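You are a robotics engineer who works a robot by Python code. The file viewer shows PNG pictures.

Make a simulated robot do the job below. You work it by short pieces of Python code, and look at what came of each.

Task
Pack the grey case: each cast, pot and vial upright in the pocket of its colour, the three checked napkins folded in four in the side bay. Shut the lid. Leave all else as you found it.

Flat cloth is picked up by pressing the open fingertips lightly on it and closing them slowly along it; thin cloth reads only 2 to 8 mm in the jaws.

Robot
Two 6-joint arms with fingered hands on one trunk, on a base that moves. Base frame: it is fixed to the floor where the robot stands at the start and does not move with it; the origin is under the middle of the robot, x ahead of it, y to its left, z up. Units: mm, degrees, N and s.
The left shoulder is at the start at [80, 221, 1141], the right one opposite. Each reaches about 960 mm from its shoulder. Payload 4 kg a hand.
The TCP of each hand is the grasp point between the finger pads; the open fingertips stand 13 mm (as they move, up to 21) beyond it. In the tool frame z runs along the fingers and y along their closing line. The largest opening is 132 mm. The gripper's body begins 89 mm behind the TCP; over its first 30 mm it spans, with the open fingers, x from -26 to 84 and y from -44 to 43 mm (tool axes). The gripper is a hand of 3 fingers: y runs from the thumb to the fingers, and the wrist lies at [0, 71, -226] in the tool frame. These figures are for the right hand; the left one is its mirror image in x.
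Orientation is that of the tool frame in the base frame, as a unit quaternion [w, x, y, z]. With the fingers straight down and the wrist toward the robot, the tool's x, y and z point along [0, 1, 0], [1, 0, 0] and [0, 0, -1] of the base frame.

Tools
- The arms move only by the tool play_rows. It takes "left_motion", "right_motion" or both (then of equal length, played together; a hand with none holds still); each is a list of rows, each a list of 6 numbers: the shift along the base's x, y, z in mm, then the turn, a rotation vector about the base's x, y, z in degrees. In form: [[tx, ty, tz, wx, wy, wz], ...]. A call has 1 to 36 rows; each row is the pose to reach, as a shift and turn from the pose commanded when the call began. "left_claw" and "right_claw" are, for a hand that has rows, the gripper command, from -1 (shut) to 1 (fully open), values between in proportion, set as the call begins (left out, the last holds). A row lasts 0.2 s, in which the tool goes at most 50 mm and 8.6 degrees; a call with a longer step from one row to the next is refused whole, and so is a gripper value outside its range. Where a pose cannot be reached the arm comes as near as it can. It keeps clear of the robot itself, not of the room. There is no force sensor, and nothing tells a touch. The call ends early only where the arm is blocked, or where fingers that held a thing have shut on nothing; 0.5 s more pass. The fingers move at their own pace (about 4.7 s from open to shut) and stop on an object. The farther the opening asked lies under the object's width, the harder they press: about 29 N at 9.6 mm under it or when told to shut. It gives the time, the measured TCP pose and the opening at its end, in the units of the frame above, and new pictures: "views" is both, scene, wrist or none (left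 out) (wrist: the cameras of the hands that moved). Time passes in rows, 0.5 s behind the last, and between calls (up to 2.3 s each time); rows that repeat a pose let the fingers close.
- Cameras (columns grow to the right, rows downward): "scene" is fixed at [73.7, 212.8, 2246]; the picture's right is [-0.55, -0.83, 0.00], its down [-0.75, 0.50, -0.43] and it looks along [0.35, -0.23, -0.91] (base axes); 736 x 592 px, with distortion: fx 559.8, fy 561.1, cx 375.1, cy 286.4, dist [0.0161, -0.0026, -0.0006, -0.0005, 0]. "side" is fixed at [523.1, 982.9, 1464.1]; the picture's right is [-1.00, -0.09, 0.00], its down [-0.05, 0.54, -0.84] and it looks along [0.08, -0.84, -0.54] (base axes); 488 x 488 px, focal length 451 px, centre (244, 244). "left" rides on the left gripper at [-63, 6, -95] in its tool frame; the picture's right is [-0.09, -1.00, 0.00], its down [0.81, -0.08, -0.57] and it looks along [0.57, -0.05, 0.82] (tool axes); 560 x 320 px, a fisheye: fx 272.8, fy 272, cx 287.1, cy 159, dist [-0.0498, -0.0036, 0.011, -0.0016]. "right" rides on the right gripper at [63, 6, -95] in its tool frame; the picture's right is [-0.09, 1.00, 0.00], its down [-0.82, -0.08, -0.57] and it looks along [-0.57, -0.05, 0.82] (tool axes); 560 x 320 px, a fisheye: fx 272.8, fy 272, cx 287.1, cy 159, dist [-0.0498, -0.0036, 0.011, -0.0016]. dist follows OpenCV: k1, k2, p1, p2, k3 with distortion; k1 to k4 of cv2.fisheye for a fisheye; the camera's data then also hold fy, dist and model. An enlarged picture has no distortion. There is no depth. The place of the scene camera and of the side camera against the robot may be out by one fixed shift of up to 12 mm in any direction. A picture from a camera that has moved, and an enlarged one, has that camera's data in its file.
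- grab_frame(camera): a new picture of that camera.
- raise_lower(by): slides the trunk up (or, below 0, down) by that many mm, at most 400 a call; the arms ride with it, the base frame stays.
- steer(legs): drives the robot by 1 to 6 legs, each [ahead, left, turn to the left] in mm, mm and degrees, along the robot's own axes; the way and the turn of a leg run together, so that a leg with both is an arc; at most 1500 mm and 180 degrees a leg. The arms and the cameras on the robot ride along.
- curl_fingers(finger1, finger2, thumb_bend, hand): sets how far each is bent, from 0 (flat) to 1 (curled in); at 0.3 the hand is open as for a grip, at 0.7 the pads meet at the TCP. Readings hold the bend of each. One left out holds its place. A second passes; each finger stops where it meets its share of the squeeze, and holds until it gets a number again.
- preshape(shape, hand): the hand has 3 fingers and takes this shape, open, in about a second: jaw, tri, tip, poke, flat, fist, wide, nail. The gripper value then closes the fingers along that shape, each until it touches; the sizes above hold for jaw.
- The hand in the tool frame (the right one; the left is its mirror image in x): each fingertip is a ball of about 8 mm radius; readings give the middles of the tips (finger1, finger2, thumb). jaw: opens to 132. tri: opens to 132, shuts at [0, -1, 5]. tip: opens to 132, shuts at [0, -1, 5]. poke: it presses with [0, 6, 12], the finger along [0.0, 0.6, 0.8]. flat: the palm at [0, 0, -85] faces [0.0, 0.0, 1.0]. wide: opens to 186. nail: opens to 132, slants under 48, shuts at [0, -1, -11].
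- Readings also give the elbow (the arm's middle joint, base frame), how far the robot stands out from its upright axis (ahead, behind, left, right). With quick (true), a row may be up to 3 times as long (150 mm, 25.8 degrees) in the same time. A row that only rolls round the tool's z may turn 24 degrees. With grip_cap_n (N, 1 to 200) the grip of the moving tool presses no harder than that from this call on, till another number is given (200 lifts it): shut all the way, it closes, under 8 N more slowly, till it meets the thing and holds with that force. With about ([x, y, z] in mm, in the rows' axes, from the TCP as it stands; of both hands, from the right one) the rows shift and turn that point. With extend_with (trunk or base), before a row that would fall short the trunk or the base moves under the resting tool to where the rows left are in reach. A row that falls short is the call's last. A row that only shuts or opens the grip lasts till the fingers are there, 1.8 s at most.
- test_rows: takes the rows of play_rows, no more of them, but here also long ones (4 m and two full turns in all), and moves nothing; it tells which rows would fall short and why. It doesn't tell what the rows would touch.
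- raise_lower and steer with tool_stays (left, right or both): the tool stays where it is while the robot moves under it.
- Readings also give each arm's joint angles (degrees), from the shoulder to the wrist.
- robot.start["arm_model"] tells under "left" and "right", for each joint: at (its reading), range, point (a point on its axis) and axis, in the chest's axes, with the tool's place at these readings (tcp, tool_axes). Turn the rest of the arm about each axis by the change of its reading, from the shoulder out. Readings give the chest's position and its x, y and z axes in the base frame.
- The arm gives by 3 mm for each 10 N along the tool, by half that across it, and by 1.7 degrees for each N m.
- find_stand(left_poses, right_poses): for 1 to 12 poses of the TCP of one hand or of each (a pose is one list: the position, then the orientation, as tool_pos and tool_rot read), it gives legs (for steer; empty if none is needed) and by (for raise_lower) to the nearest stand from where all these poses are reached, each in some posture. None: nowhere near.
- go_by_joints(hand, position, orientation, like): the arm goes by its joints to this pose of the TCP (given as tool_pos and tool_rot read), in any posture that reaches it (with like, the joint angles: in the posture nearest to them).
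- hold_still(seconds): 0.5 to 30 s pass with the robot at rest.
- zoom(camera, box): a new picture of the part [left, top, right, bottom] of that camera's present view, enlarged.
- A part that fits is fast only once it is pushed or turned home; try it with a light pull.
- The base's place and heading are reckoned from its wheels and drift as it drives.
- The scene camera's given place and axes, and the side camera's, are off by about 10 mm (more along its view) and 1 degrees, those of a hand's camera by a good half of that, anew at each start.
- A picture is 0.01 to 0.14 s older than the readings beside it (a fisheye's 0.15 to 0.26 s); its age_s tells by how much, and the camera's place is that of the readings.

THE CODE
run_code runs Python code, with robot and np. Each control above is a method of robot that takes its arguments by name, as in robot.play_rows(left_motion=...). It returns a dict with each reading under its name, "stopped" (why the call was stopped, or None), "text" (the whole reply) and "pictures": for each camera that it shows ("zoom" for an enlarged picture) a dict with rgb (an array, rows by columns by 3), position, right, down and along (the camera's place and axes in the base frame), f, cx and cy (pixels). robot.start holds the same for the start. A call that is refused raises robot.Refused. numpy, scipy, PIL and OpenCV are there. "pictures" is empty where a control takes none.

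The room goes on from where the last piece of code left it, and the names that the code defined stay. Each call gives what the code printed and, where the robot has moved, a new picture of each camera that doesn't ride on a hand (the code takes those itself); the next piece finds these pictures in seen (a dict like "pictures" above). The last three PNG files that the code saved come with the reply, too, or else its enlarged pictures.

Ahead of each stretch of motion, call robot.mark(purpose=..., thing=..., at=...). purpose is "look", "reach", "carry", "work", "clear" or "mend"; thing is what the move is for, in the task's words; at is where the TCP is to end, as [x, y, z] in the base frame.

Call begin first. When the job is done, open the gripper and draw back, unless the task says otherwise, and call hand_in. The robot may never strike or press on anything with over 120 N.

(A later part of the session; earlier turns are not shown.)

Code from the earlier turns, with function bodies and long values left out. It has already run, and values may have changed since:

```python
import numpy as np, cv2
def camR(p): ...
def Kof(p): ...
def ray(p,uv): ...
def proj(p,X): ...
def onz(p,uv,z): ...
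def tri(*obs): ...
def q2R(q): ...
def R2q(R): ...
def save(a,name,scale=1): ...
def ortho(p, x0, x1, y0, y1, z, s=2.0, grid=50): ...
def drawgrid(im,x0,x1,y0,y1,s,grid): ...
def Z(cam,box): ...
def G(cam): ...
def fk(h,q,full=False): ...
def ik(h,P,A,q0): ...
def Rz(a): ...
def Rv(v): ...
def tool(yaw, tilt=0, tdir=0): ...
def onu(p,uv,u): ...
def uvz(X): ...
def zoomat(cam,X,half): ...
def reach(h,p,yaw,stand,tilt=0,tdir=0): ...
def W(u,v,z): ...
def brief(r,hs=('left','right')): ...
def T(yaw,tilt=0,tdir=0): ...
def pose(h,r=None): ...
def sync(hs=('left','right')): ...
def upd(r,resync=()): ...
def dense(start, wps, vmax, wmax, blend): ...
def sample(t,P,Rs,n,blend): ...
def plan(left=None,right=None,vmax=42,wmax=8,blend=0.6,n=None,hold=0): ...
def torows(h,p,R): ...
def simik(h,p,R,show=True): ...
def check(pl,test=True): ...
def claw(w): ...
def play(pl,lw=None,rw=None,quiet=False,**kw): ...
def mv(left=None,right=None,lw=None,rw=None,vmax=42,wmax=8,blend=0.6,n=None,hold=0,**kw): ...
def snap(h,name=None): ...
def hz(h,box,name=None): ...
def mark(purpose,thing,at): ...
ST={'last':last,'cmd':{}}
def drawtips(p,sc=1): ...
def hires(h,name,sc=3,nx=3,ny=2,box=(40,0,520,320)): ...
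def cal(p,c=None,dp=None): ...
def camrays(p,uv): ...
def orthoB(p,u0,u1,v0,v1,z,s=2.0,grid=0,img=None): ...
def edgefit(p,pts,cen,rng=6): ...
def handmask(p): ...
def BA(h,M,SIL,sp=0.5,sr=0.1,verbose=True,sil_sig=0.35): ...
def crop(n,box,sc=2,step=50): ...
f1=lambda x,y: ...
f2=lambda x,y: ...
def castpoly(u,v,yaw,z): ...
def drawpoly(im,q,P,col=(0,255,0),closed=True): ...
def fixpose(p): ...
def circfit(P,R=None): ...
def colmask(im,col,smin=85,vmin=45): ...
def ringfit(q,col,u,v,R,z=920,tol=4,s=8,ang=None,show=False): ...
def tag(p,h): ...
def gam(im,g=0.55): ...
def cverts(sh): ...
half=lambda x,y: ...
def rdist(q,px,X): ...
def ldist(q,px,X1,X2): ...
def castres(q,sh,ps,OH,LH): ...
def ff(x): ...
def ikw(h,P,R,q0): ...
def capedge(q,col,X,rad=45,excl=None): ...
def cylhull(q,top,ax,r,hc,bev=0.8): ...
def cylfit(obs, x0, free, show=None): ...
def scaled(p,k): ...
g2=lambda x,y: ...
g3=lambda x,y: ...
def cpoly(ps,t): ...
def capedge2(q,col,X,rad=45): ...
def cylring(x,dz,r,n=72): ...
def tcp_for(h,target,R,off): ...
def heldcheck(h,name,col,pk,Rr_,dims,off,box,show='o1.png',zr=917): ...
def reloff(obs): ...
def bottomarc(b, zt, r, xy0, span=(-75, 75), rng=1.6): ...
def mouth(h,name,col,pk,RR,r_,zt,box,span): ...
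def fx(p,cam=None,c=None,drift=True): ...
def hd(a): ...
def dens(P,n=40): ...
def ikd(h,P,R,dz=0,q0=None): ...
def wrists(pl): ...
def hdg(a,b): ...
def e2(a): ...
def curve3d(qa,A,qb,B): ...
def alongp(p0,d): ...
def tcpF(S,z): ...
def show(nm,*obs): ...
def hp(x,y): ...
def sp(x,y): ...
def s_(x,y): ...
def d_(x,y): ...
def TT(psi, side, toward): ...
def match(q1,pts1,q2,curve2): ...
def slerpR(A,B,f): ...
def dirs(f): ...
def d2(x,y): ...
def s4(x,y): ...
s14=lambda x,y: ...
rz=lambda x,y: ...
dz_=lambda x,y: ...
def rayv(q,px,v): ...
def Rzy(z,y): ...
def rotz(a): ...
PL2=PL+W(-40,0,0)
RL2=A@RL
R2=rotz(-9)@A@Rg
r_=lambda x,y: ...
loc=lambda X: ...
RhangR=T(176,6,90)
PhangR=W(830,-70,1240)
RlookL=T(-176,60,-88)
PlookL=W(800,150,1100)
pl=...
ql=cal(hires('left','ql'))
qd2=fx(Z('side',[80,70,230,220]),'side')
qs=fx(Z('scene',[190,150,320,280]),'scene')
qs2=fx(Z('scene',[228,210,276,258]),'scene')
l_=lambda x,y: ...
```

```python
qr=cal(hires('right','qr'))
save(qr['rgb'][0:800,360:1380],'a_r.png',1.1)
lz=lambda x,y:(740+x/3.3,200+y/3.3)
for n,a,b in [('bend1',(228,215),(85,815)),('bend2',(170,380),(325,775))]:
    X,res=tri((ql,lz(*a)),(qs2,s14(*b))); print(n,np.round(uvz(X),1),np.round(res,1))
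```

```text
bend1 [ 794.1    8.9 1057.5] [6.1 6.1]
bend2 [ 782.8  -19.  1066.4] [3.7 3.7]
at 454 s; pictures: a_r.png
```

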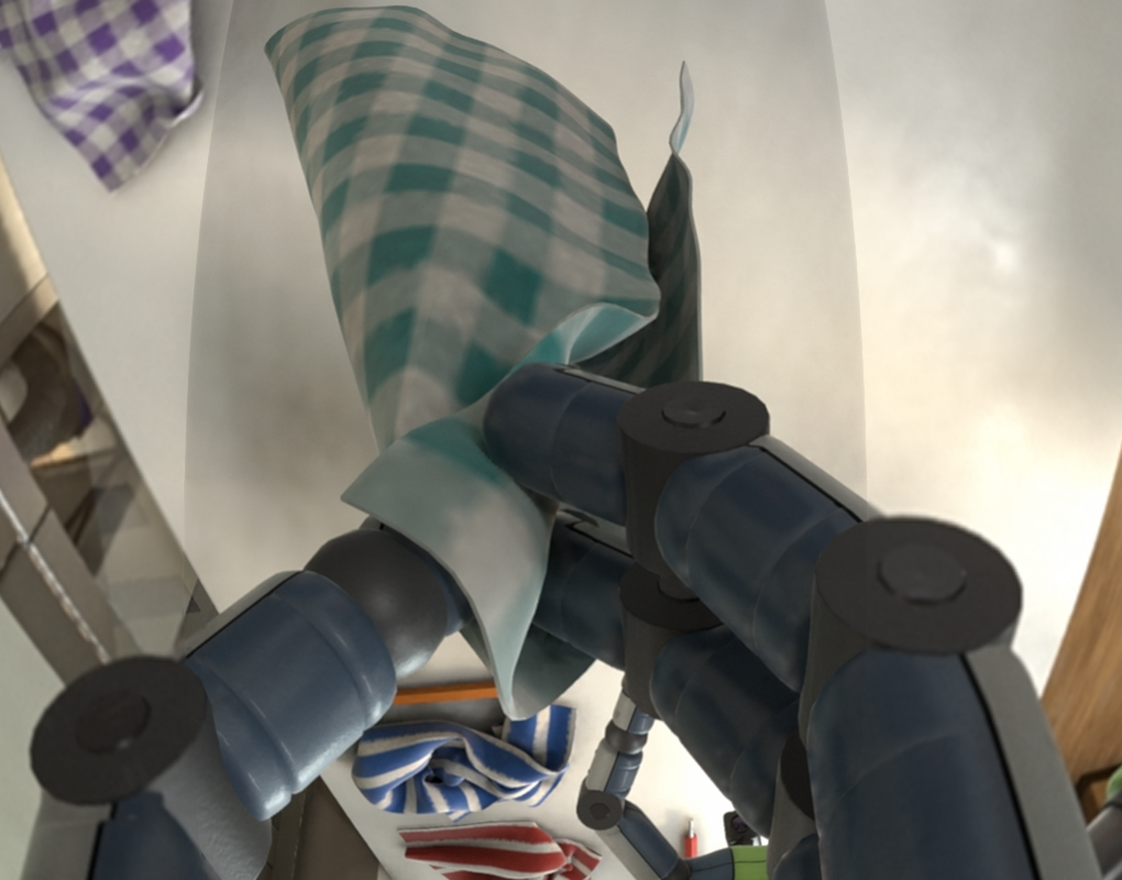

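```python
Xw,res=tri((qr,r_(684,60)),(qs2,s14(722,455))); print('Wc',np.round(uvz(Xw),1),res)
Xt,res=tri((ql,lz(408,55)),(qs2,s14(515,622))); print('T3?',np.round(uvz(Xt),1),res)
print('E1'); E=match(qs2,[s14(*p) for p in [(722,455),(675,400),(620,355),(560,295),(470,190),(380,90),(300,5)]],qr,[r_(*p) for p in [(684,60),(684,100),(672,148),(690,175),(698,250),(702,370)]])
PRh,RRh=ST['cmd']['right']
for al,pr in [(-100,(830,0,1240)),(-120,(830,-20,1240)),(-135,(820,-30,1240)),(-150,(810,-30,1240)),(-180,(800,-40,1240))]:
    A=rotz(al); Pn=W(*pr); Wn=Pn+A@(Xw-PRh)
    Rl=A@Rzy((0,1,-0.1),(0.95,0,-0.3))
    Pl=Wn+20*Rl[:,2]+np.array([0,0,20])
    print(al,np.round(uvz(Wn)),'R',np.round(ikd('right',Pn,A@RRh)[0]),round(ikd('right',Pn,A@RRh)[1],1),'L',np.round(ikd('left',Pl,Rl)[0]),round(ikd('left',Pl,Rl)[1],1), np.round(ikd('left',Pl-70*Rl[:,2],Rl)[0]),round(ikd('left',Pl-70*Rl[:,2],Rl)[1],1))
```

```text
Wc [ 781.5  -88.9 1067.7] [1.552958723404523, 1.5529587234046913]
T3? [ 809.4  -63.1 1017.4] [1.3271293681271963, 1.32712936812692]
E1
[ 781.5  -88.9 1067.7] [1.6 1.6]
[ 784.4  -87.9 1080.7] [0.1 0.1]
[ 787.2  -83.4 1094.5] [0.1 0.1]
[ 791.6  -79.7 1109.2] [0. 0.]
[ 793.9  -73.5 1140.3] [0.1 0.1]
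[ 797.5  -68.1 1166.6] [0.2 0.2]
[ 800.9  -62.9 1188.6] [0.2 0.2]
-100 [ 820.   51. 1068.] R [ -24.   88.    0.    2.  -36. -115.  -58.] 66.6 L [ -29.    8.    0.   75.   68.   59. -172.] 64.5 [ -31.   -4.    0.   87.   68.   60. -172.] 75.6
-120 [ 838.   31. 1068.] R [ -21.   87.    0.    2.  -29. -115.  -43.] 84.3 L [ -22.    6.    0.   83.   65.   30. -172.] 33.5 [ -19.   -6.    0.   96.   64.   27. -172.] 37.2
-135 [ 841.   18. 1068.] R [ -19.   86.    0.    2.  -21. -115.  -28.] 113.1 L [ -17.    6.    0.   87.   64.   10. -172.] 7.4 [ -12.   -3.    0.   99.   65.    4. -172.] 7.2
-150 [ 843.   11. 1068.] R [ -18.   84.    0.    2.  -11. -115.   -9.] 134.7 L [ -12.    9.    0.   89.   66.   -9. -172.] 20.2 [  -5.    2.    0.   98.   67.  -17. -172.] 22.0
-180 [ 848.  -21. 1068.] R [ -17.   84.    0.    2.   11. -115.   31.] 137.4 L [  -8.   20.    0.   82.   71.  -41. -172.] 74.1 [  -1.   19.    0.   84.   73.  -49. -172.] 77.1
at 454 s; pictures: none, as the robot has not moved
```

```python
q0R=[-15,40,0,90,-10,-110,-40]
for dz in (0,80):
  for pr in [(830,-60,1200),(860,-60,1200),(800,-60,1200)]:
    for psi in (60,45):
        out=[]
        for lean in (0,8,16,24,32):
            q_,e=ikd('right',W(*pr),T(psi,lean,20),dz,q0R); out.append((lean,round(e),round(q_[-2])))
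        print(dz,pr,psi,out)
print(robot.start['arm_model']['right'].keys() if isinstance(robot.start['arm_model']['right'],dict) else '')
print([k for k in ST['last'].keys()])
print(ST['last']['text'][:1500])
```

```text
0 (830, -60, 1200) 60 [(0, 69, -115), (8, 82, -115), (16, 125, -115), (24, 103, -115), (32, 78, -115)]
0 (830, -60, 1200) 45 [(0, 86, -115), (8, 86, -115), (16, 99, -115), (24, 134, -115), (32, 106, -115)]
0 (860, -60, 1200) 60 [(0, 42, -115), (8, 57, -115), (16, 82, -112), (24, 88, -115), (32, 64, -115)]
0 (860, -60, 1200) 45 [(0, 63, -115), (8, 58, -115), (16, 75, -115), (24, 116, -115), (32, 93, -115)]
0 (800, -60, 1200) 60 [(0, 96, -115), (8, 108, -115), (16, 141, -115), (24, 116, -115), (32, 89, -115)]
0 (800, -60, 1200) 45 [(0, 112, -115), (8, 113, -115), (16, 173, -115), (24, 147, -115), (32, 117, -115)]
80 (830, -60, 1200) 60 [(0, 47, -115), (8, 72, -111), (16, 84, -115), (24, 62, -115), (32, 37, -115)]
80 (830, -60, 1200) 45 [(0, 49, -115), (8, 64, -115), (16, 90, -111), (24, 90, -115), (32, 63, -115)]
80 (860, -60, 1200) 60 [(0, 24, -113), (8, 52, -115), (16, 64, -115), (24, 47, -115), (32, 24, -115)]
80 (860, -60, 1200) 45 [(0, 23, -115), (8, 42, -113), (16, 69, -115), (24, 73, -115), (32, 50, -115)]
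80 (800, -60, 1200) 60 [(0, 70, -115), (8, 94, -114), (16, 100, -115), (24, 75, -115), (32, 48, -115)]
80 (800, -60, 1200) 45 [(0, 75, -115), (8, 88, -115), (16, 129, -115), (24, 103, -115), (32, 74, -115)]
dict_keys(['at', 'range', 'point', 'axis', 'slides', 'tcp', 'tool_axes'])
['stopped', 'text', 'time_s', 'left_tool_pos', 'left_tool_rot', 'left_gripper_width', 'left_shape', 'left_bend', 'left_fingertips', 'left_joint angles', 'left_elbow', 'right_tool_pos', 'right_tool_rot', 'right_gripper_width', 'right_shape', 'right_bend', 'right_fingertips', 'right_joint angles', 'right_elbow', "left joints allow a turn about the tool's z of", "right joints allow a turn about the tool's z of", 'trunk travel left (down, up)', 'robot x, y, heading', 'stands out', 'chest position', 'chest axes', 'pictures']
time_s: 452.2
left_tool_pos: [763.3, 277.9, 1100.7]
left_tool_rot: [0.322, 0.682, -0.536, 0.38]
left_gripper_width: 34.7
left_shape: jaw
left_bend: [0.6, 0.6, 0.59]
left_fingertips: [[-12.0, 24.8, 5.7], [12.3, 24.9, 5.6], [-0.6, -25.7, 5.0]]
left_joint angles: [11.5, 18.3, 0.0, 94.4, 52.5, -71.0, -162.5]
left_elbow: [344.0, 331.0, 1122.0]
right_tool_pos: [830.8, 65.2, 1240.3]
right_tool_rot: [-0.035, 0.737, -0.673, -0.044]
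right_gripper_width: 0.0
right_shape: jaw
right_bend: [0.71, 0.71, 0.7]
right_fingertips: [[11.8, 4.5, 5.9], [-12.3, 2.5, 7.0], [-0.1, -6.4, 4.4]]
right_joint angles: [-11.8, 42.9, 0.0, 100.0, -5.9, -102.9, -164.5]
right_elbow: [540.0, -55.0, 1217.0]
left joints allow a turn about the tool's z of: [0.0, -80.0]
right joints allow a turn about the tool's z of: [40.0, -10.0]
trunk travel left (down, up): [-718.0, 122.0]
robot x, y, heading: [157.4, 41.5, 9.9]
stands out: [720.0, 290.0, 380.0, 300.0]
chest position: [164.7, 45.3, 1465.7]
chest axes: [[0.985, 0.1723, -0.0032], [-0.1723, 0.985, -0.0004], [0.0031, 0.001, 1.0]]
at 454 s; pictures: none, as the robot has not moved
```

```python
am=robot.start['arm_model']['left']; print(am['range'])
res_=[]
for dz in (0,100):
  for pr in [(830,-70,1215),(870,-70,1215),(900,-70,1215),(870,30,1215),(900,30,1215),(880,120,1215),(900,-160,1215)]:
    # smallest psi the right reaches
    psis=[p for p in range(176,70,-6) if ikd('right',W(*pr),T(p,8,0),dz,[-12,43,0,100,-6,-103,-164+(176-p)])[1]<0.5]
    if not psis: print(dz,pr,'none'); continue
    psi=min(psis); A=rotz(psi-176); Wn=W(*pr)+A@(Xw-PRh); fl=psi-86
    o=[]
    for tilt in (90,70,50):
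        hs=[]
        for hd in range(0,90,5):
            Rl=T(hd-90,tilt,hd); Pl=Wn+20*Rl[:,2]+np.array([0,0,20])
            if ikd('left',Pl,Rl,dz,[-35,15,0,80,-90,-80,-20])[1]<0.5 and ikd('left',Pl-60*Rl[:,2],Rl,dz,[-35,15,0,80,-90,-80,-20])[1]<0.5: hs.append(hd)
        o.append((tilt,max(hs) if hs else None))
    print(dz,pr,'psiR',psi,'flap',fl,o)
```

```text
[[-107.0, 107.0], [-66.0, 124.0], [0.0, 0.0], [2.0, 147.0], [-164.0, 164.0], [-115.0, 115.0], [-172.0, 172.0]]
0 (830, -70, 1215) psiR 116 flap 30 [(90, 20), (70, 20), (50, 10)]
0 (870, -70, 1215) psiR 104 flap 18 [(90, 20), (70, 25), (50, 15)]
0 (900, -70, 1215) psiR 98 flap 12 [(90, 15), (70, 25), (50, 20)]
0 (870, 30, 1215) psiR 110 flap 24 [(90, 30), (70, 30), (50, 20)]
0 (900, 30, 1215) psiR 98 flap 12 [(90, 30), (70, 35), (50, 25)]
0 (880, 120, 1215) psiR 86 flap 0 [(90, 40), (70, 40), (50, 30)]
0 (900, -160, 1215) psiR 92 flap 6 [(90, None), (70, 5), (50, 10)]
100 (830, -70, 1215) psiR 98 flap 12 [(90, 5), (70, 20), (50, 25)]
100 (870, -70, 1215) psiR 92 flap 6 [(90, 0), (70, 15), (50, 20)]
100 (900, -70, 1215) psiR 80 flap -6 [(90, None), (70, 5), (50, 10)]
100 (870, 30, 1215) psiR 92 flap 6 [(90, 15), (70, 30), (50, 35)]
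100 (900, 30, 1215) psiR 74 flap -12 [(90, 5), (70, 20), (50, 25)]
100 (880, 120, 1215) psiR 98 flap 12 [(90, 25), (70, 40), (50, 40)]
100 (900, -160, 1215) psiR 80 flap -6 [(90, None), (70, None), (50, None)]
at 454 s; pictures: none, as the robot has not moved
```

```python
PhR=W(880,70,1222); RhR=T(102,8,0)
A=rotz(102-176); Wn=PhR+A@(Xw-PRh); print(uvz(Wn))
RpL=T(-70,76,20); PpL=Wn+np.array([0,0,22])-80*RpL[:,2]; print(uvz(PpL))
pl=plan(left=[(W(730,190,1085),T(-140,48,-50)),(W(715,150,1080),T(-105,52,-15)),(PpL,RpL)],right=[(PhR,RhR)],n=20,hold=3)
print(check(pl),wrists(pl))
print(np.round(uvz(pl['left'][0])[::2]),np.round(uvz(pl['right'][0])[::2]))
```

```text
[ 848.4  111.4 1049.7]
[ 775.5   84.8 1091. ]
left rows 23 maxerr 0 at 18 min [ -41.   -9.    0.   91.  -82. -103. -158.] max [ 12.  15.   0. 129.  48. -61. -20.] end [ -41.   12.    0.   91.  -82. -103.  -20.]
right rows 23 maxerr 0 at 18 min [ -30.   43.    0.   53.  -47. -115. -162.] max [ -13.   63.    0.   99.   -9. -102.  -90.] end [ -30.   63.    0.   53.  -47. -115.  -90.]
every row is in reach
left fingertips at the last pose, as now bent (base frame): [[764.0, 189.0, 1079.0], [769.0, 192.0, 1102.0], [741.0, 234.0, 1091.0]]
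right fingertips at the last pose, as now bent (base frame): [[845.0, 211.0, 1215.0], [868.0, 219.0, 1217.0], [860.0, 206.0, 1218.0]]
None [484. 470. 456. 443. 431. 419. 407. 395. 383. 374. 367. 363. 362. 365. 370. 378. 389. 401. 415. 430. 430. 430. 430.]
[[ 789.  156. 1098.]
 [ 768.  168. 1093.]
 [ 747.  180. 1089.]
 [ 730.  186. 1085.]
 [ 724.  175. 1083.]
 [ 719.  161. 1081.]
 [ 719.  147. 1081.]
 [ 734.  130. 1083.]
 [ 751.  112. 1086.]
 [ 767.   94. 1090.]
 [ 775.   85. 1091.]
 [ 775.   85. 1091.]] [[ 832.  -63. 1239.]
 [ 838.  -49. 1237.]
 [ 842.  -35. 1235.]
 [ 848.  -21. 1234.]
 [ 852.   -7. 1232.]
 [ 857.    7. 1230.]
 [ 862.   21. 1228.]
 [ 868.   35. 1226.]
 [ 872.   49. 1225.]
 [ 878.   63. 1223.]
 [ 880.   70. 1222.]
 [ 880.   70. 1222.]]
at 454 s; pictures: scene, side
```

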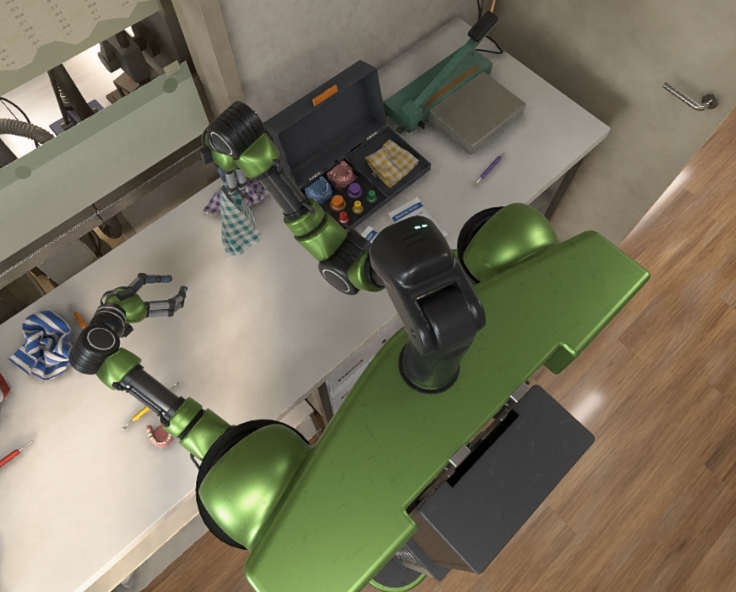

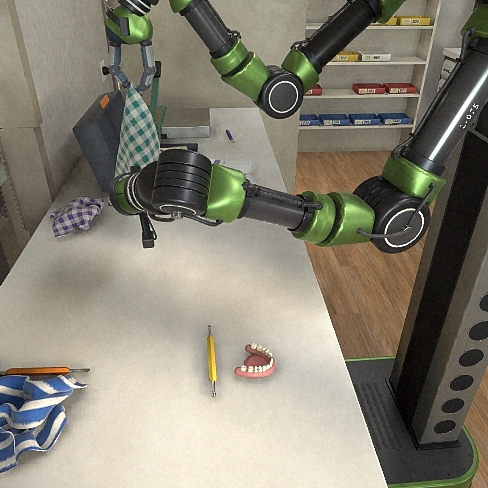

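```python
RhR=T(103,11,0)
mark('mend','teal checked napkin',Wn)
pl=plan(left=[(W(735,185,1088),T(-140,48,-50)),(W(720,150,1083),T(-105,52,-15)),(PpL,RpL)],right=[(PhR,RhR)],n=20,hold=4)
r=play(pl)
ql=cal(hires('left','ql')); qr=cal(hires('right','qr')); qd2=fx(Z('side',[60,90,220,250]),'side'); qs=fx(Z('scene',[140,200,250,310]),'scene')
save(ql['rgb'][0:860,300:1380],'a_l.png',1.0); save(qd2['rgb'],'a_d.png',2); save(qr['rgb'][0:800,360:1380],'a_r.png',1.1)
```

```text
t 459.3 stopped None base [157.4, 41.5, 9.9] chest z 1465.7
  left uvz [ 774.    84.3 1091.9] yaw -70.0 tilt 76.1 w 34.7 q [ -41.   12.    0.   91.  -82. -103.  -20.]
  right uvz [ 879.9   69.4 1221.6] yaw 102.9 tilt 11.0 w 0.0 q [ -30.   60.    0.   58.  -49. -114.  -91.]
  off cmd left [-1.5 -0.5  0.9] 0.07 deg
  off cmd right [-0.1 -0.6 -0.4] 0.17 deg
at 461 s; pictures: scene, side, a_l.png, a_d.png, a_r.png
```

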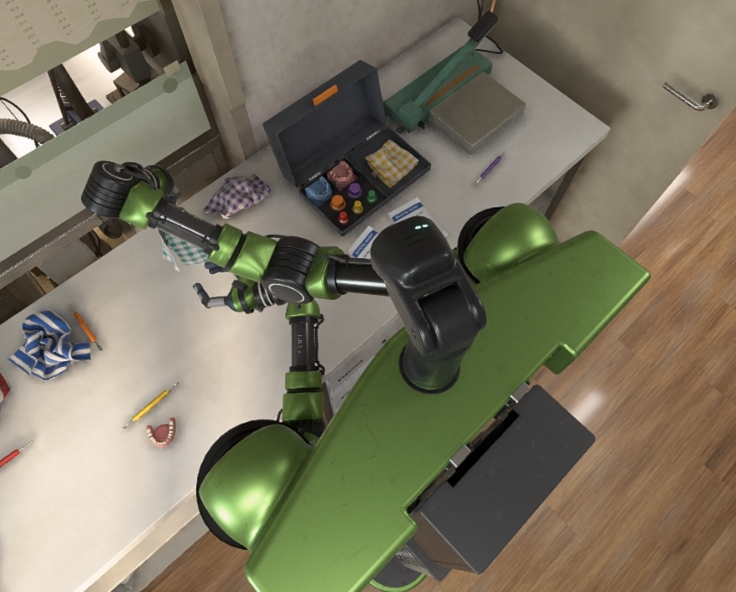

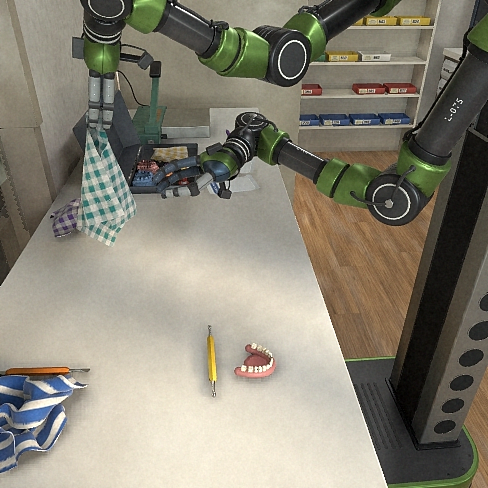

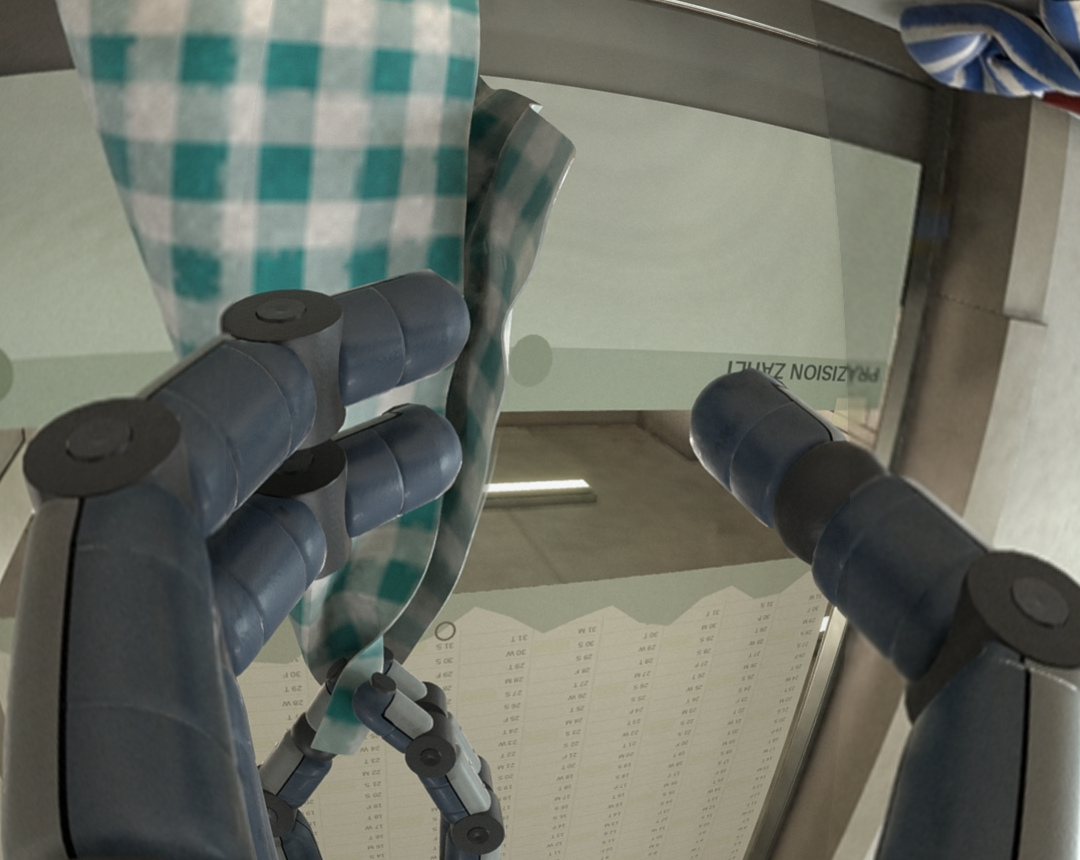

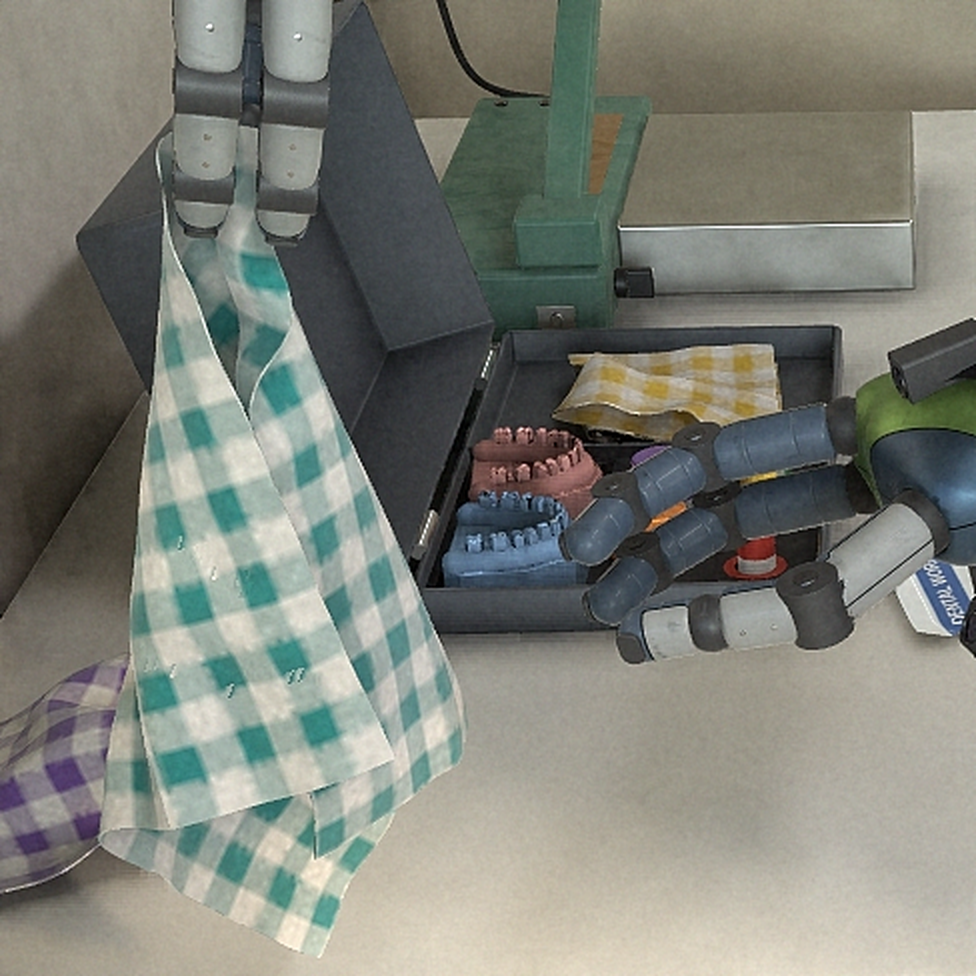

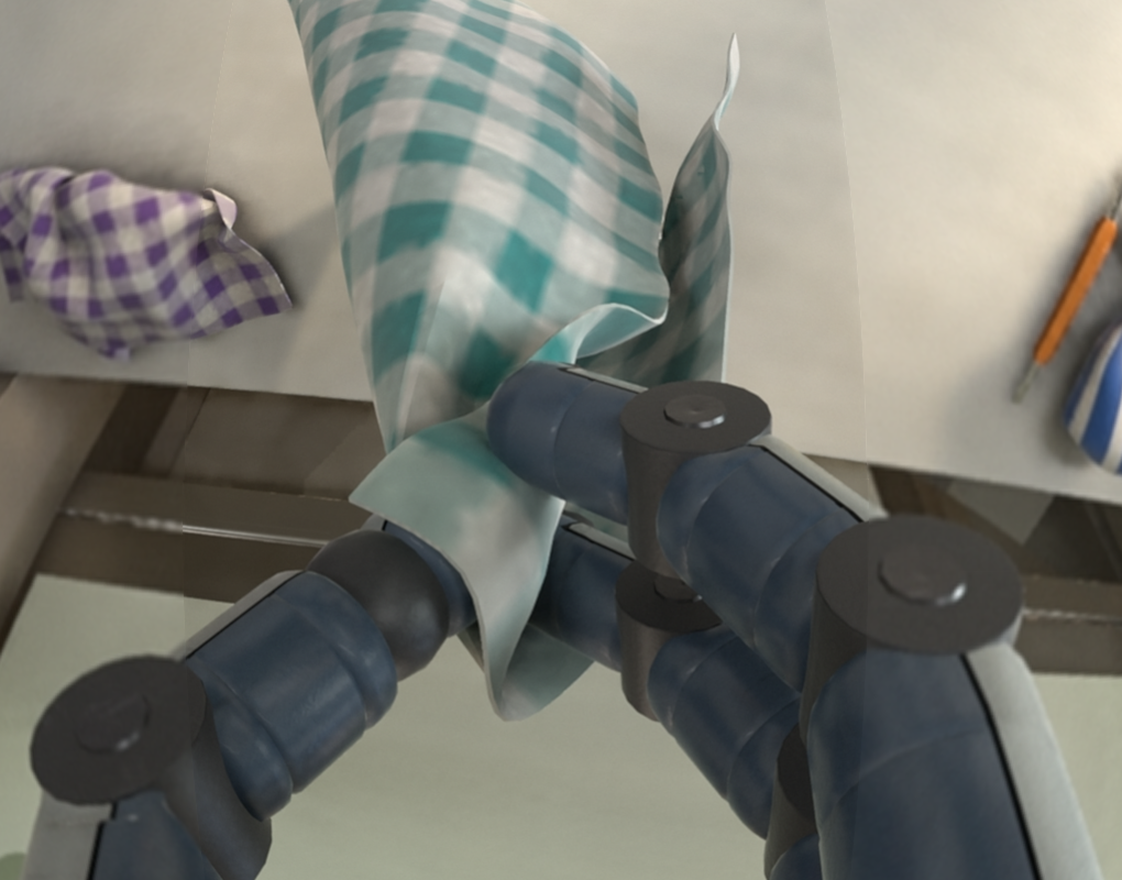

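```python
Xw,res=tri((ql,l_(575,150)),(qd2,d_(392,762)),(qr,r_(735,33))); print('Wc',np.round(uvz(Xw),1),np.round(res,1))
print(np.round(uvz(tri((ql,l_(575,150)),(qd2,d_(392,762)))[0]),1),np.round(uvz(tri((ql,l_(575,150)),(qr,r_(735,33)))[0]),1))
print('E1'); E1=match(qd2,[d_(*p) for p in [(375,718),(355,675),(335,630),(315,580),(285,500)]],ql,[l_(*p) for p in [(575,150),(560,185),(540,230),(530,270),(512,305),(505,370),(492,470),(465,560)]])
print('E2'); E2=match(qd2,[d_(*p) for p in [(355,776),(312,791),(270,802),(220,815),(172,827)]],ql,[l_(*p) for p in [(575,150),(560,130),(535,108),(541,106),(520,92),(497,90),(480,78)]])
print('G'); EGs=match(ql,[l_(*p) for p in [(479,20),(474,90),(467,180),(463,270)]],qd2,[d_(*p) for p in [(315,857),(313,795),(300,700),(280,600),(260,500),(250,410)]])
save(qr['rgb'][0:330,820:1150],'a_r.png',3)
```

```text
Wc [ 852.1  113.6 1049.9] [2.6 0.9 2.7]
[ 851.9  110.8 1049. ] [ 853.   114.  1049.2]
E1
[ 855.6  107.7 1063.4] [0.1 0.1]
[ 860.   106.1 1077.9] [0. 0.]
[ 864.3  103.5 1092.5] [0.1 0.1]
[ 867.7  104.3 1109.7] [0.3 0.3]
[ 872.3  104.9 1136.7] [0.2 0.2]
E2
[ 863.7  112.7 1045.5] [0. 0.]
[ 882.4   95.  1031. ] [0. 0.]
[ 889.7  119.8 1041.2] [0. 0.]
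[ 910.2  105.4 1029.2] [0. 0.]
[ 917.7  132.3 1040.6] [0. 0.]
G
[ 884.8   92.7 1013.5] [0.1 0.1]
[ 882.6   93.  1034. ] [0. 0.]
[ 881.6   93.3 1059.3] [0.4 0.4]
[ 881.3   94.8 1083.2] [0.4 0.4]
at 461 s; pictures: a_r.png
```

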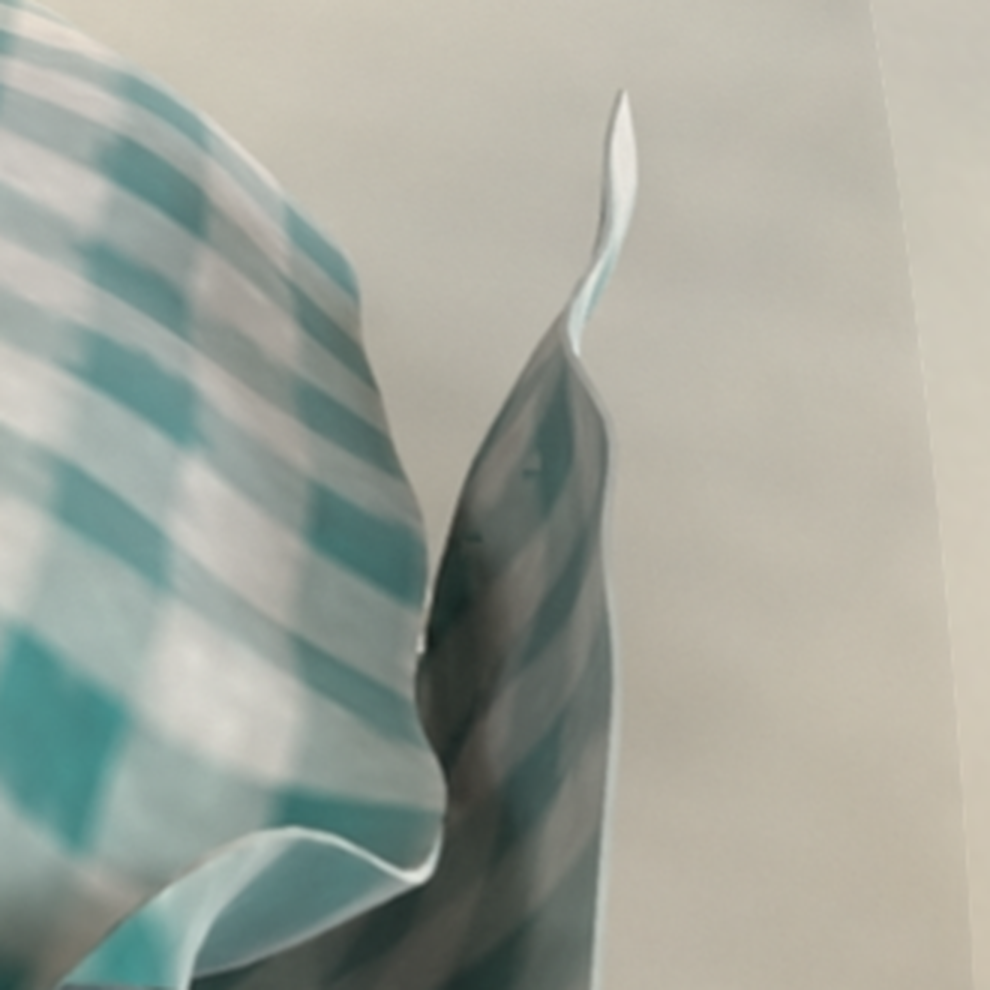

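```python
RgL=Rzy((np.cos(np.radians(3))*0.97,np.sin(np.radians(3))*0.97,-0.24),(0.05,-0.99,-0.12))
PgL=W(872,118.5,1065.5)
pl=plan(left=[(PgL-62*RgL[:,2],RgL),(PgL,RgL,16)],hold=1,blend=0.3)
print(check(pl))
mark('mend','teal checked napkin',PgL)
r=play(pl,lw=24)
ql=cal(hires('left','ql')); qr=cal(hires('right','qr')); qd2=fx(Z('side',[70,150,180,260]),'side')
save(ql['rgb'][0:860,300:1380],'a_l.png',1.0); save(qd2['rgb'],'a_d.png',2); save(qr['rgb'][0:500,700:1300],'a_r.png',1.8)
```

```text
left rows 8 maxerr 0 at 1 min [-38.   5.   0.  86. -82. -93. -28.] max [-27.  12.   0.  97. -80. -70. -23.] end [-27.  12.   0.  86. -81. -70. -24.]
every row is in reach
left fingertips at the last pose, as now bent (base frame): [[846.0, 236.0, 1051.0], [853.0, 234.0, 1074.0], [839.0, 285.0, 1068.0]]
None
t 463.3 stopped None base [157.4, 41.5, 9.9] chest z 1465.7
  left uvz [ 870.9  118.2 1066.1] yaw -88.5 tilt 76.0 w 23.0 q [-27.  11.   0.  86. -81. -71. -24.]
  off cmd left [-1.1 -0.3  0.6] 0.24 deg
at 464 s; pictures: scene, side, a_l.png, a_d.png, a_r.png
```

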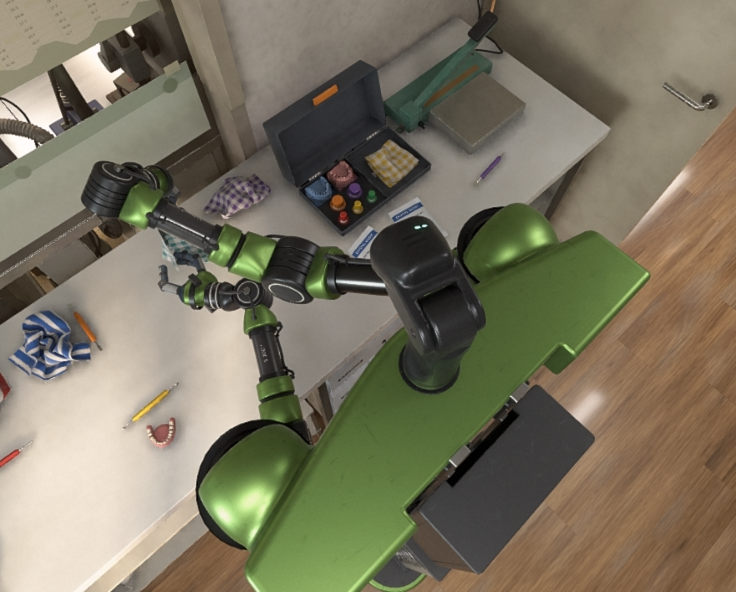

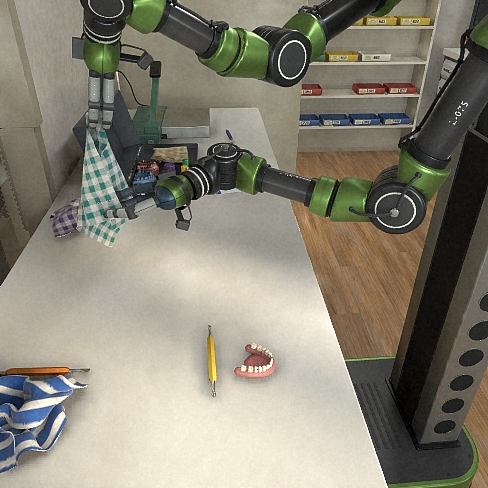

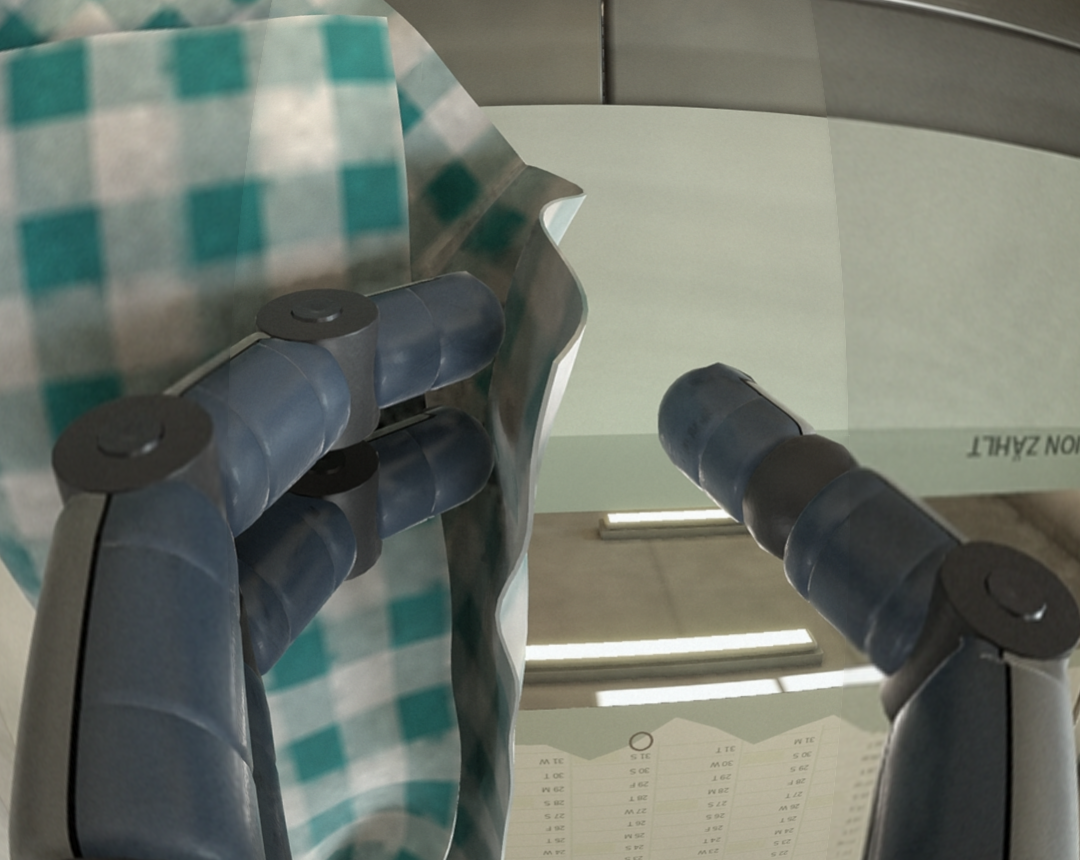

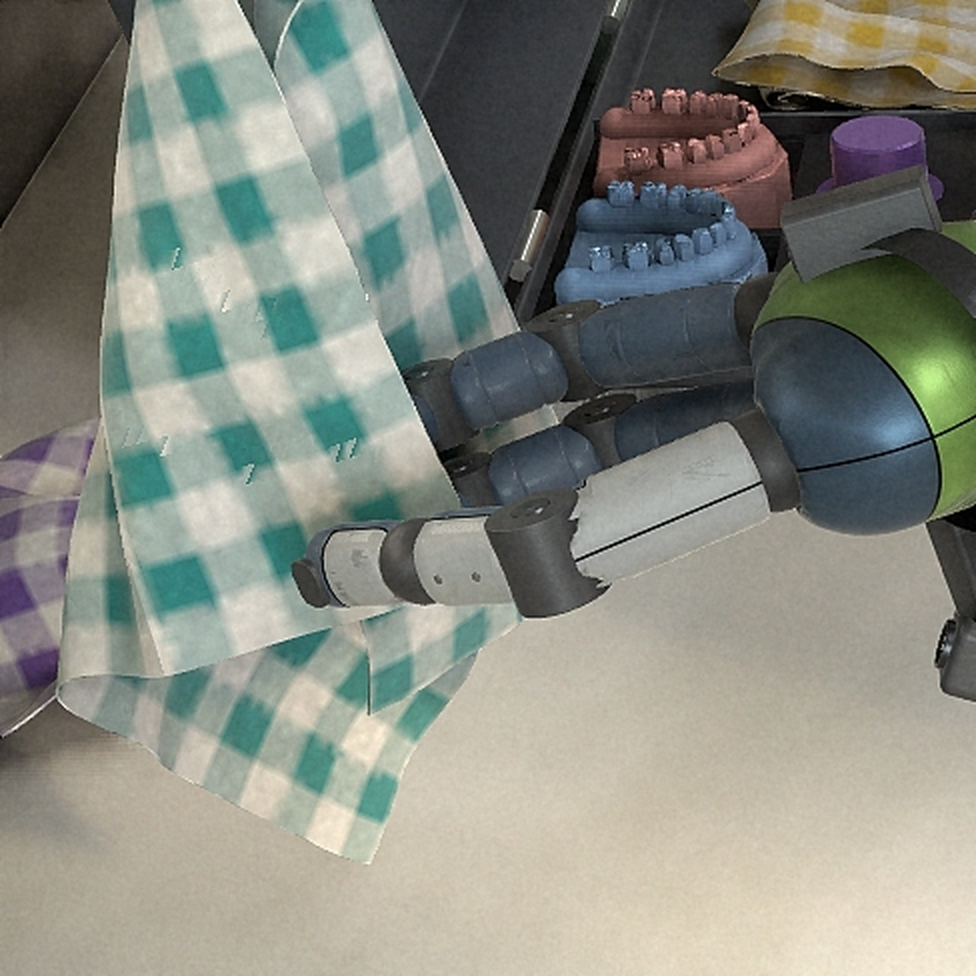

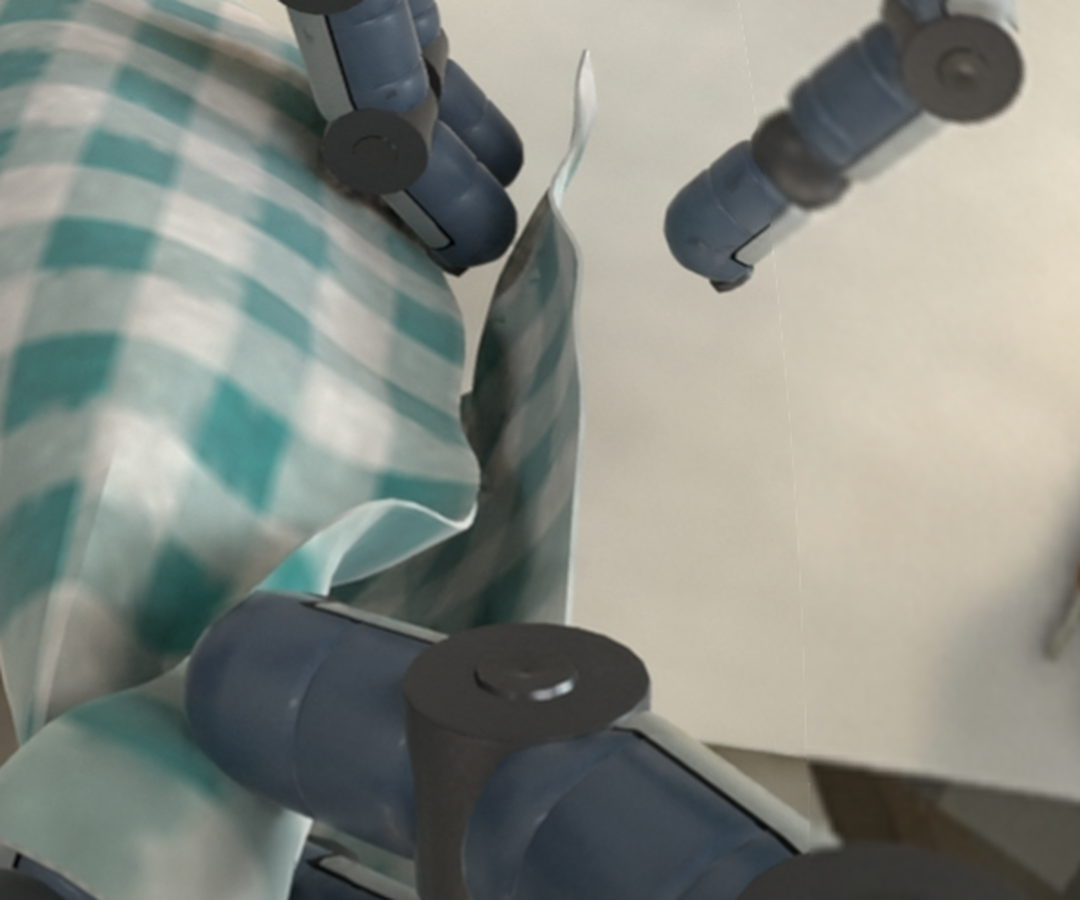

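```python
r=mv(left=[(PgL,RgL)],n=1,hold=5,lw=0,grip_cap_n=15)
ql=cal(hires('left','ql')); qr=cal(hires('right','qr'))
save(ql['rgb'][0:860,300:1380],'a_l.png',1.0); save(qr['rgb'][0:500,700:1300],'a_r.png',1.8)
RLv=T(-176,0,90); RRv=T(176,3,90); PLv=W(850,90,1170); PRv=W(850,-102,1168)
pl=plan(left=[(W(855,150,1085),T(-115,55,-25)),(W(845,140,1125),T(-150,28,-60)),(PLv,RLv)],right=[(W(870,25,1212),T(125,9,10)),(W(858,-35,1192),T(152,5,40)),(PRv,RRv)],n=20,hold=2,blend=0.8)
print(check(pl),wrists(pl)); print(np.round(np.linalg.norm(pl['left'][0]-pl['right'][0],axis=1)))
```

```text
t 465.9 stopped None base [157.4, 41.5, 9.9] chest z 1465.7
  left uvz [ 870.6  118.5 1066.3] yaw -88.3 tilt 76.0 w 0.0 q [-27.  11.   0.  86. -81. -71. -24.]
  off cmd left [-1.4  0.   0.8] 0.38 deg
left rows 22 maxerr 0 at 17 min [ -25.    7.    0.   90.  -74.  -92. -165.] max [ -6.  40.   0. 108.  -5. -58. -33.] end [ -17.   40.    0.   90.  -13.  -92. -165.]
right rows 22 maxerr 0 at 17 min [ -30.   38.    0.   61.  -48. -112. -168.] max [ -9.  59.   0.  95.  -7. -93. -95.] end [  -9.   38.    0.   95.   -7.  -93. -168.]
every row is in reach
left fingertips at the last pose, as now bent (base frame): [[816.0, 237.0, 1165.0], [822.0, 214.0, 1165.0], [828.0, 228.0, 1166.0]]
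right fingertips at the last pose, as now bent (base frame): [[852.0, 25.0, 1162.0], [852.0, 49.0, 1163.0], [861.0, 38.0, 1164.0]]
None [358. 335. 313. 295. 279. 267. 257. 248. 242. 237. 234. 233. 232. 229. 222. 216. 210. 204. 199. 194. 194. 194.]
[164. 165. 167. 170. 174. 176. 177. 177. 178. 179. 181. 183. 186. 186. 186. 186. 187. 188. 190. 192. 192. 192.]
at 468 s; pictures: scene, side, a_l.png, a_r.png
```

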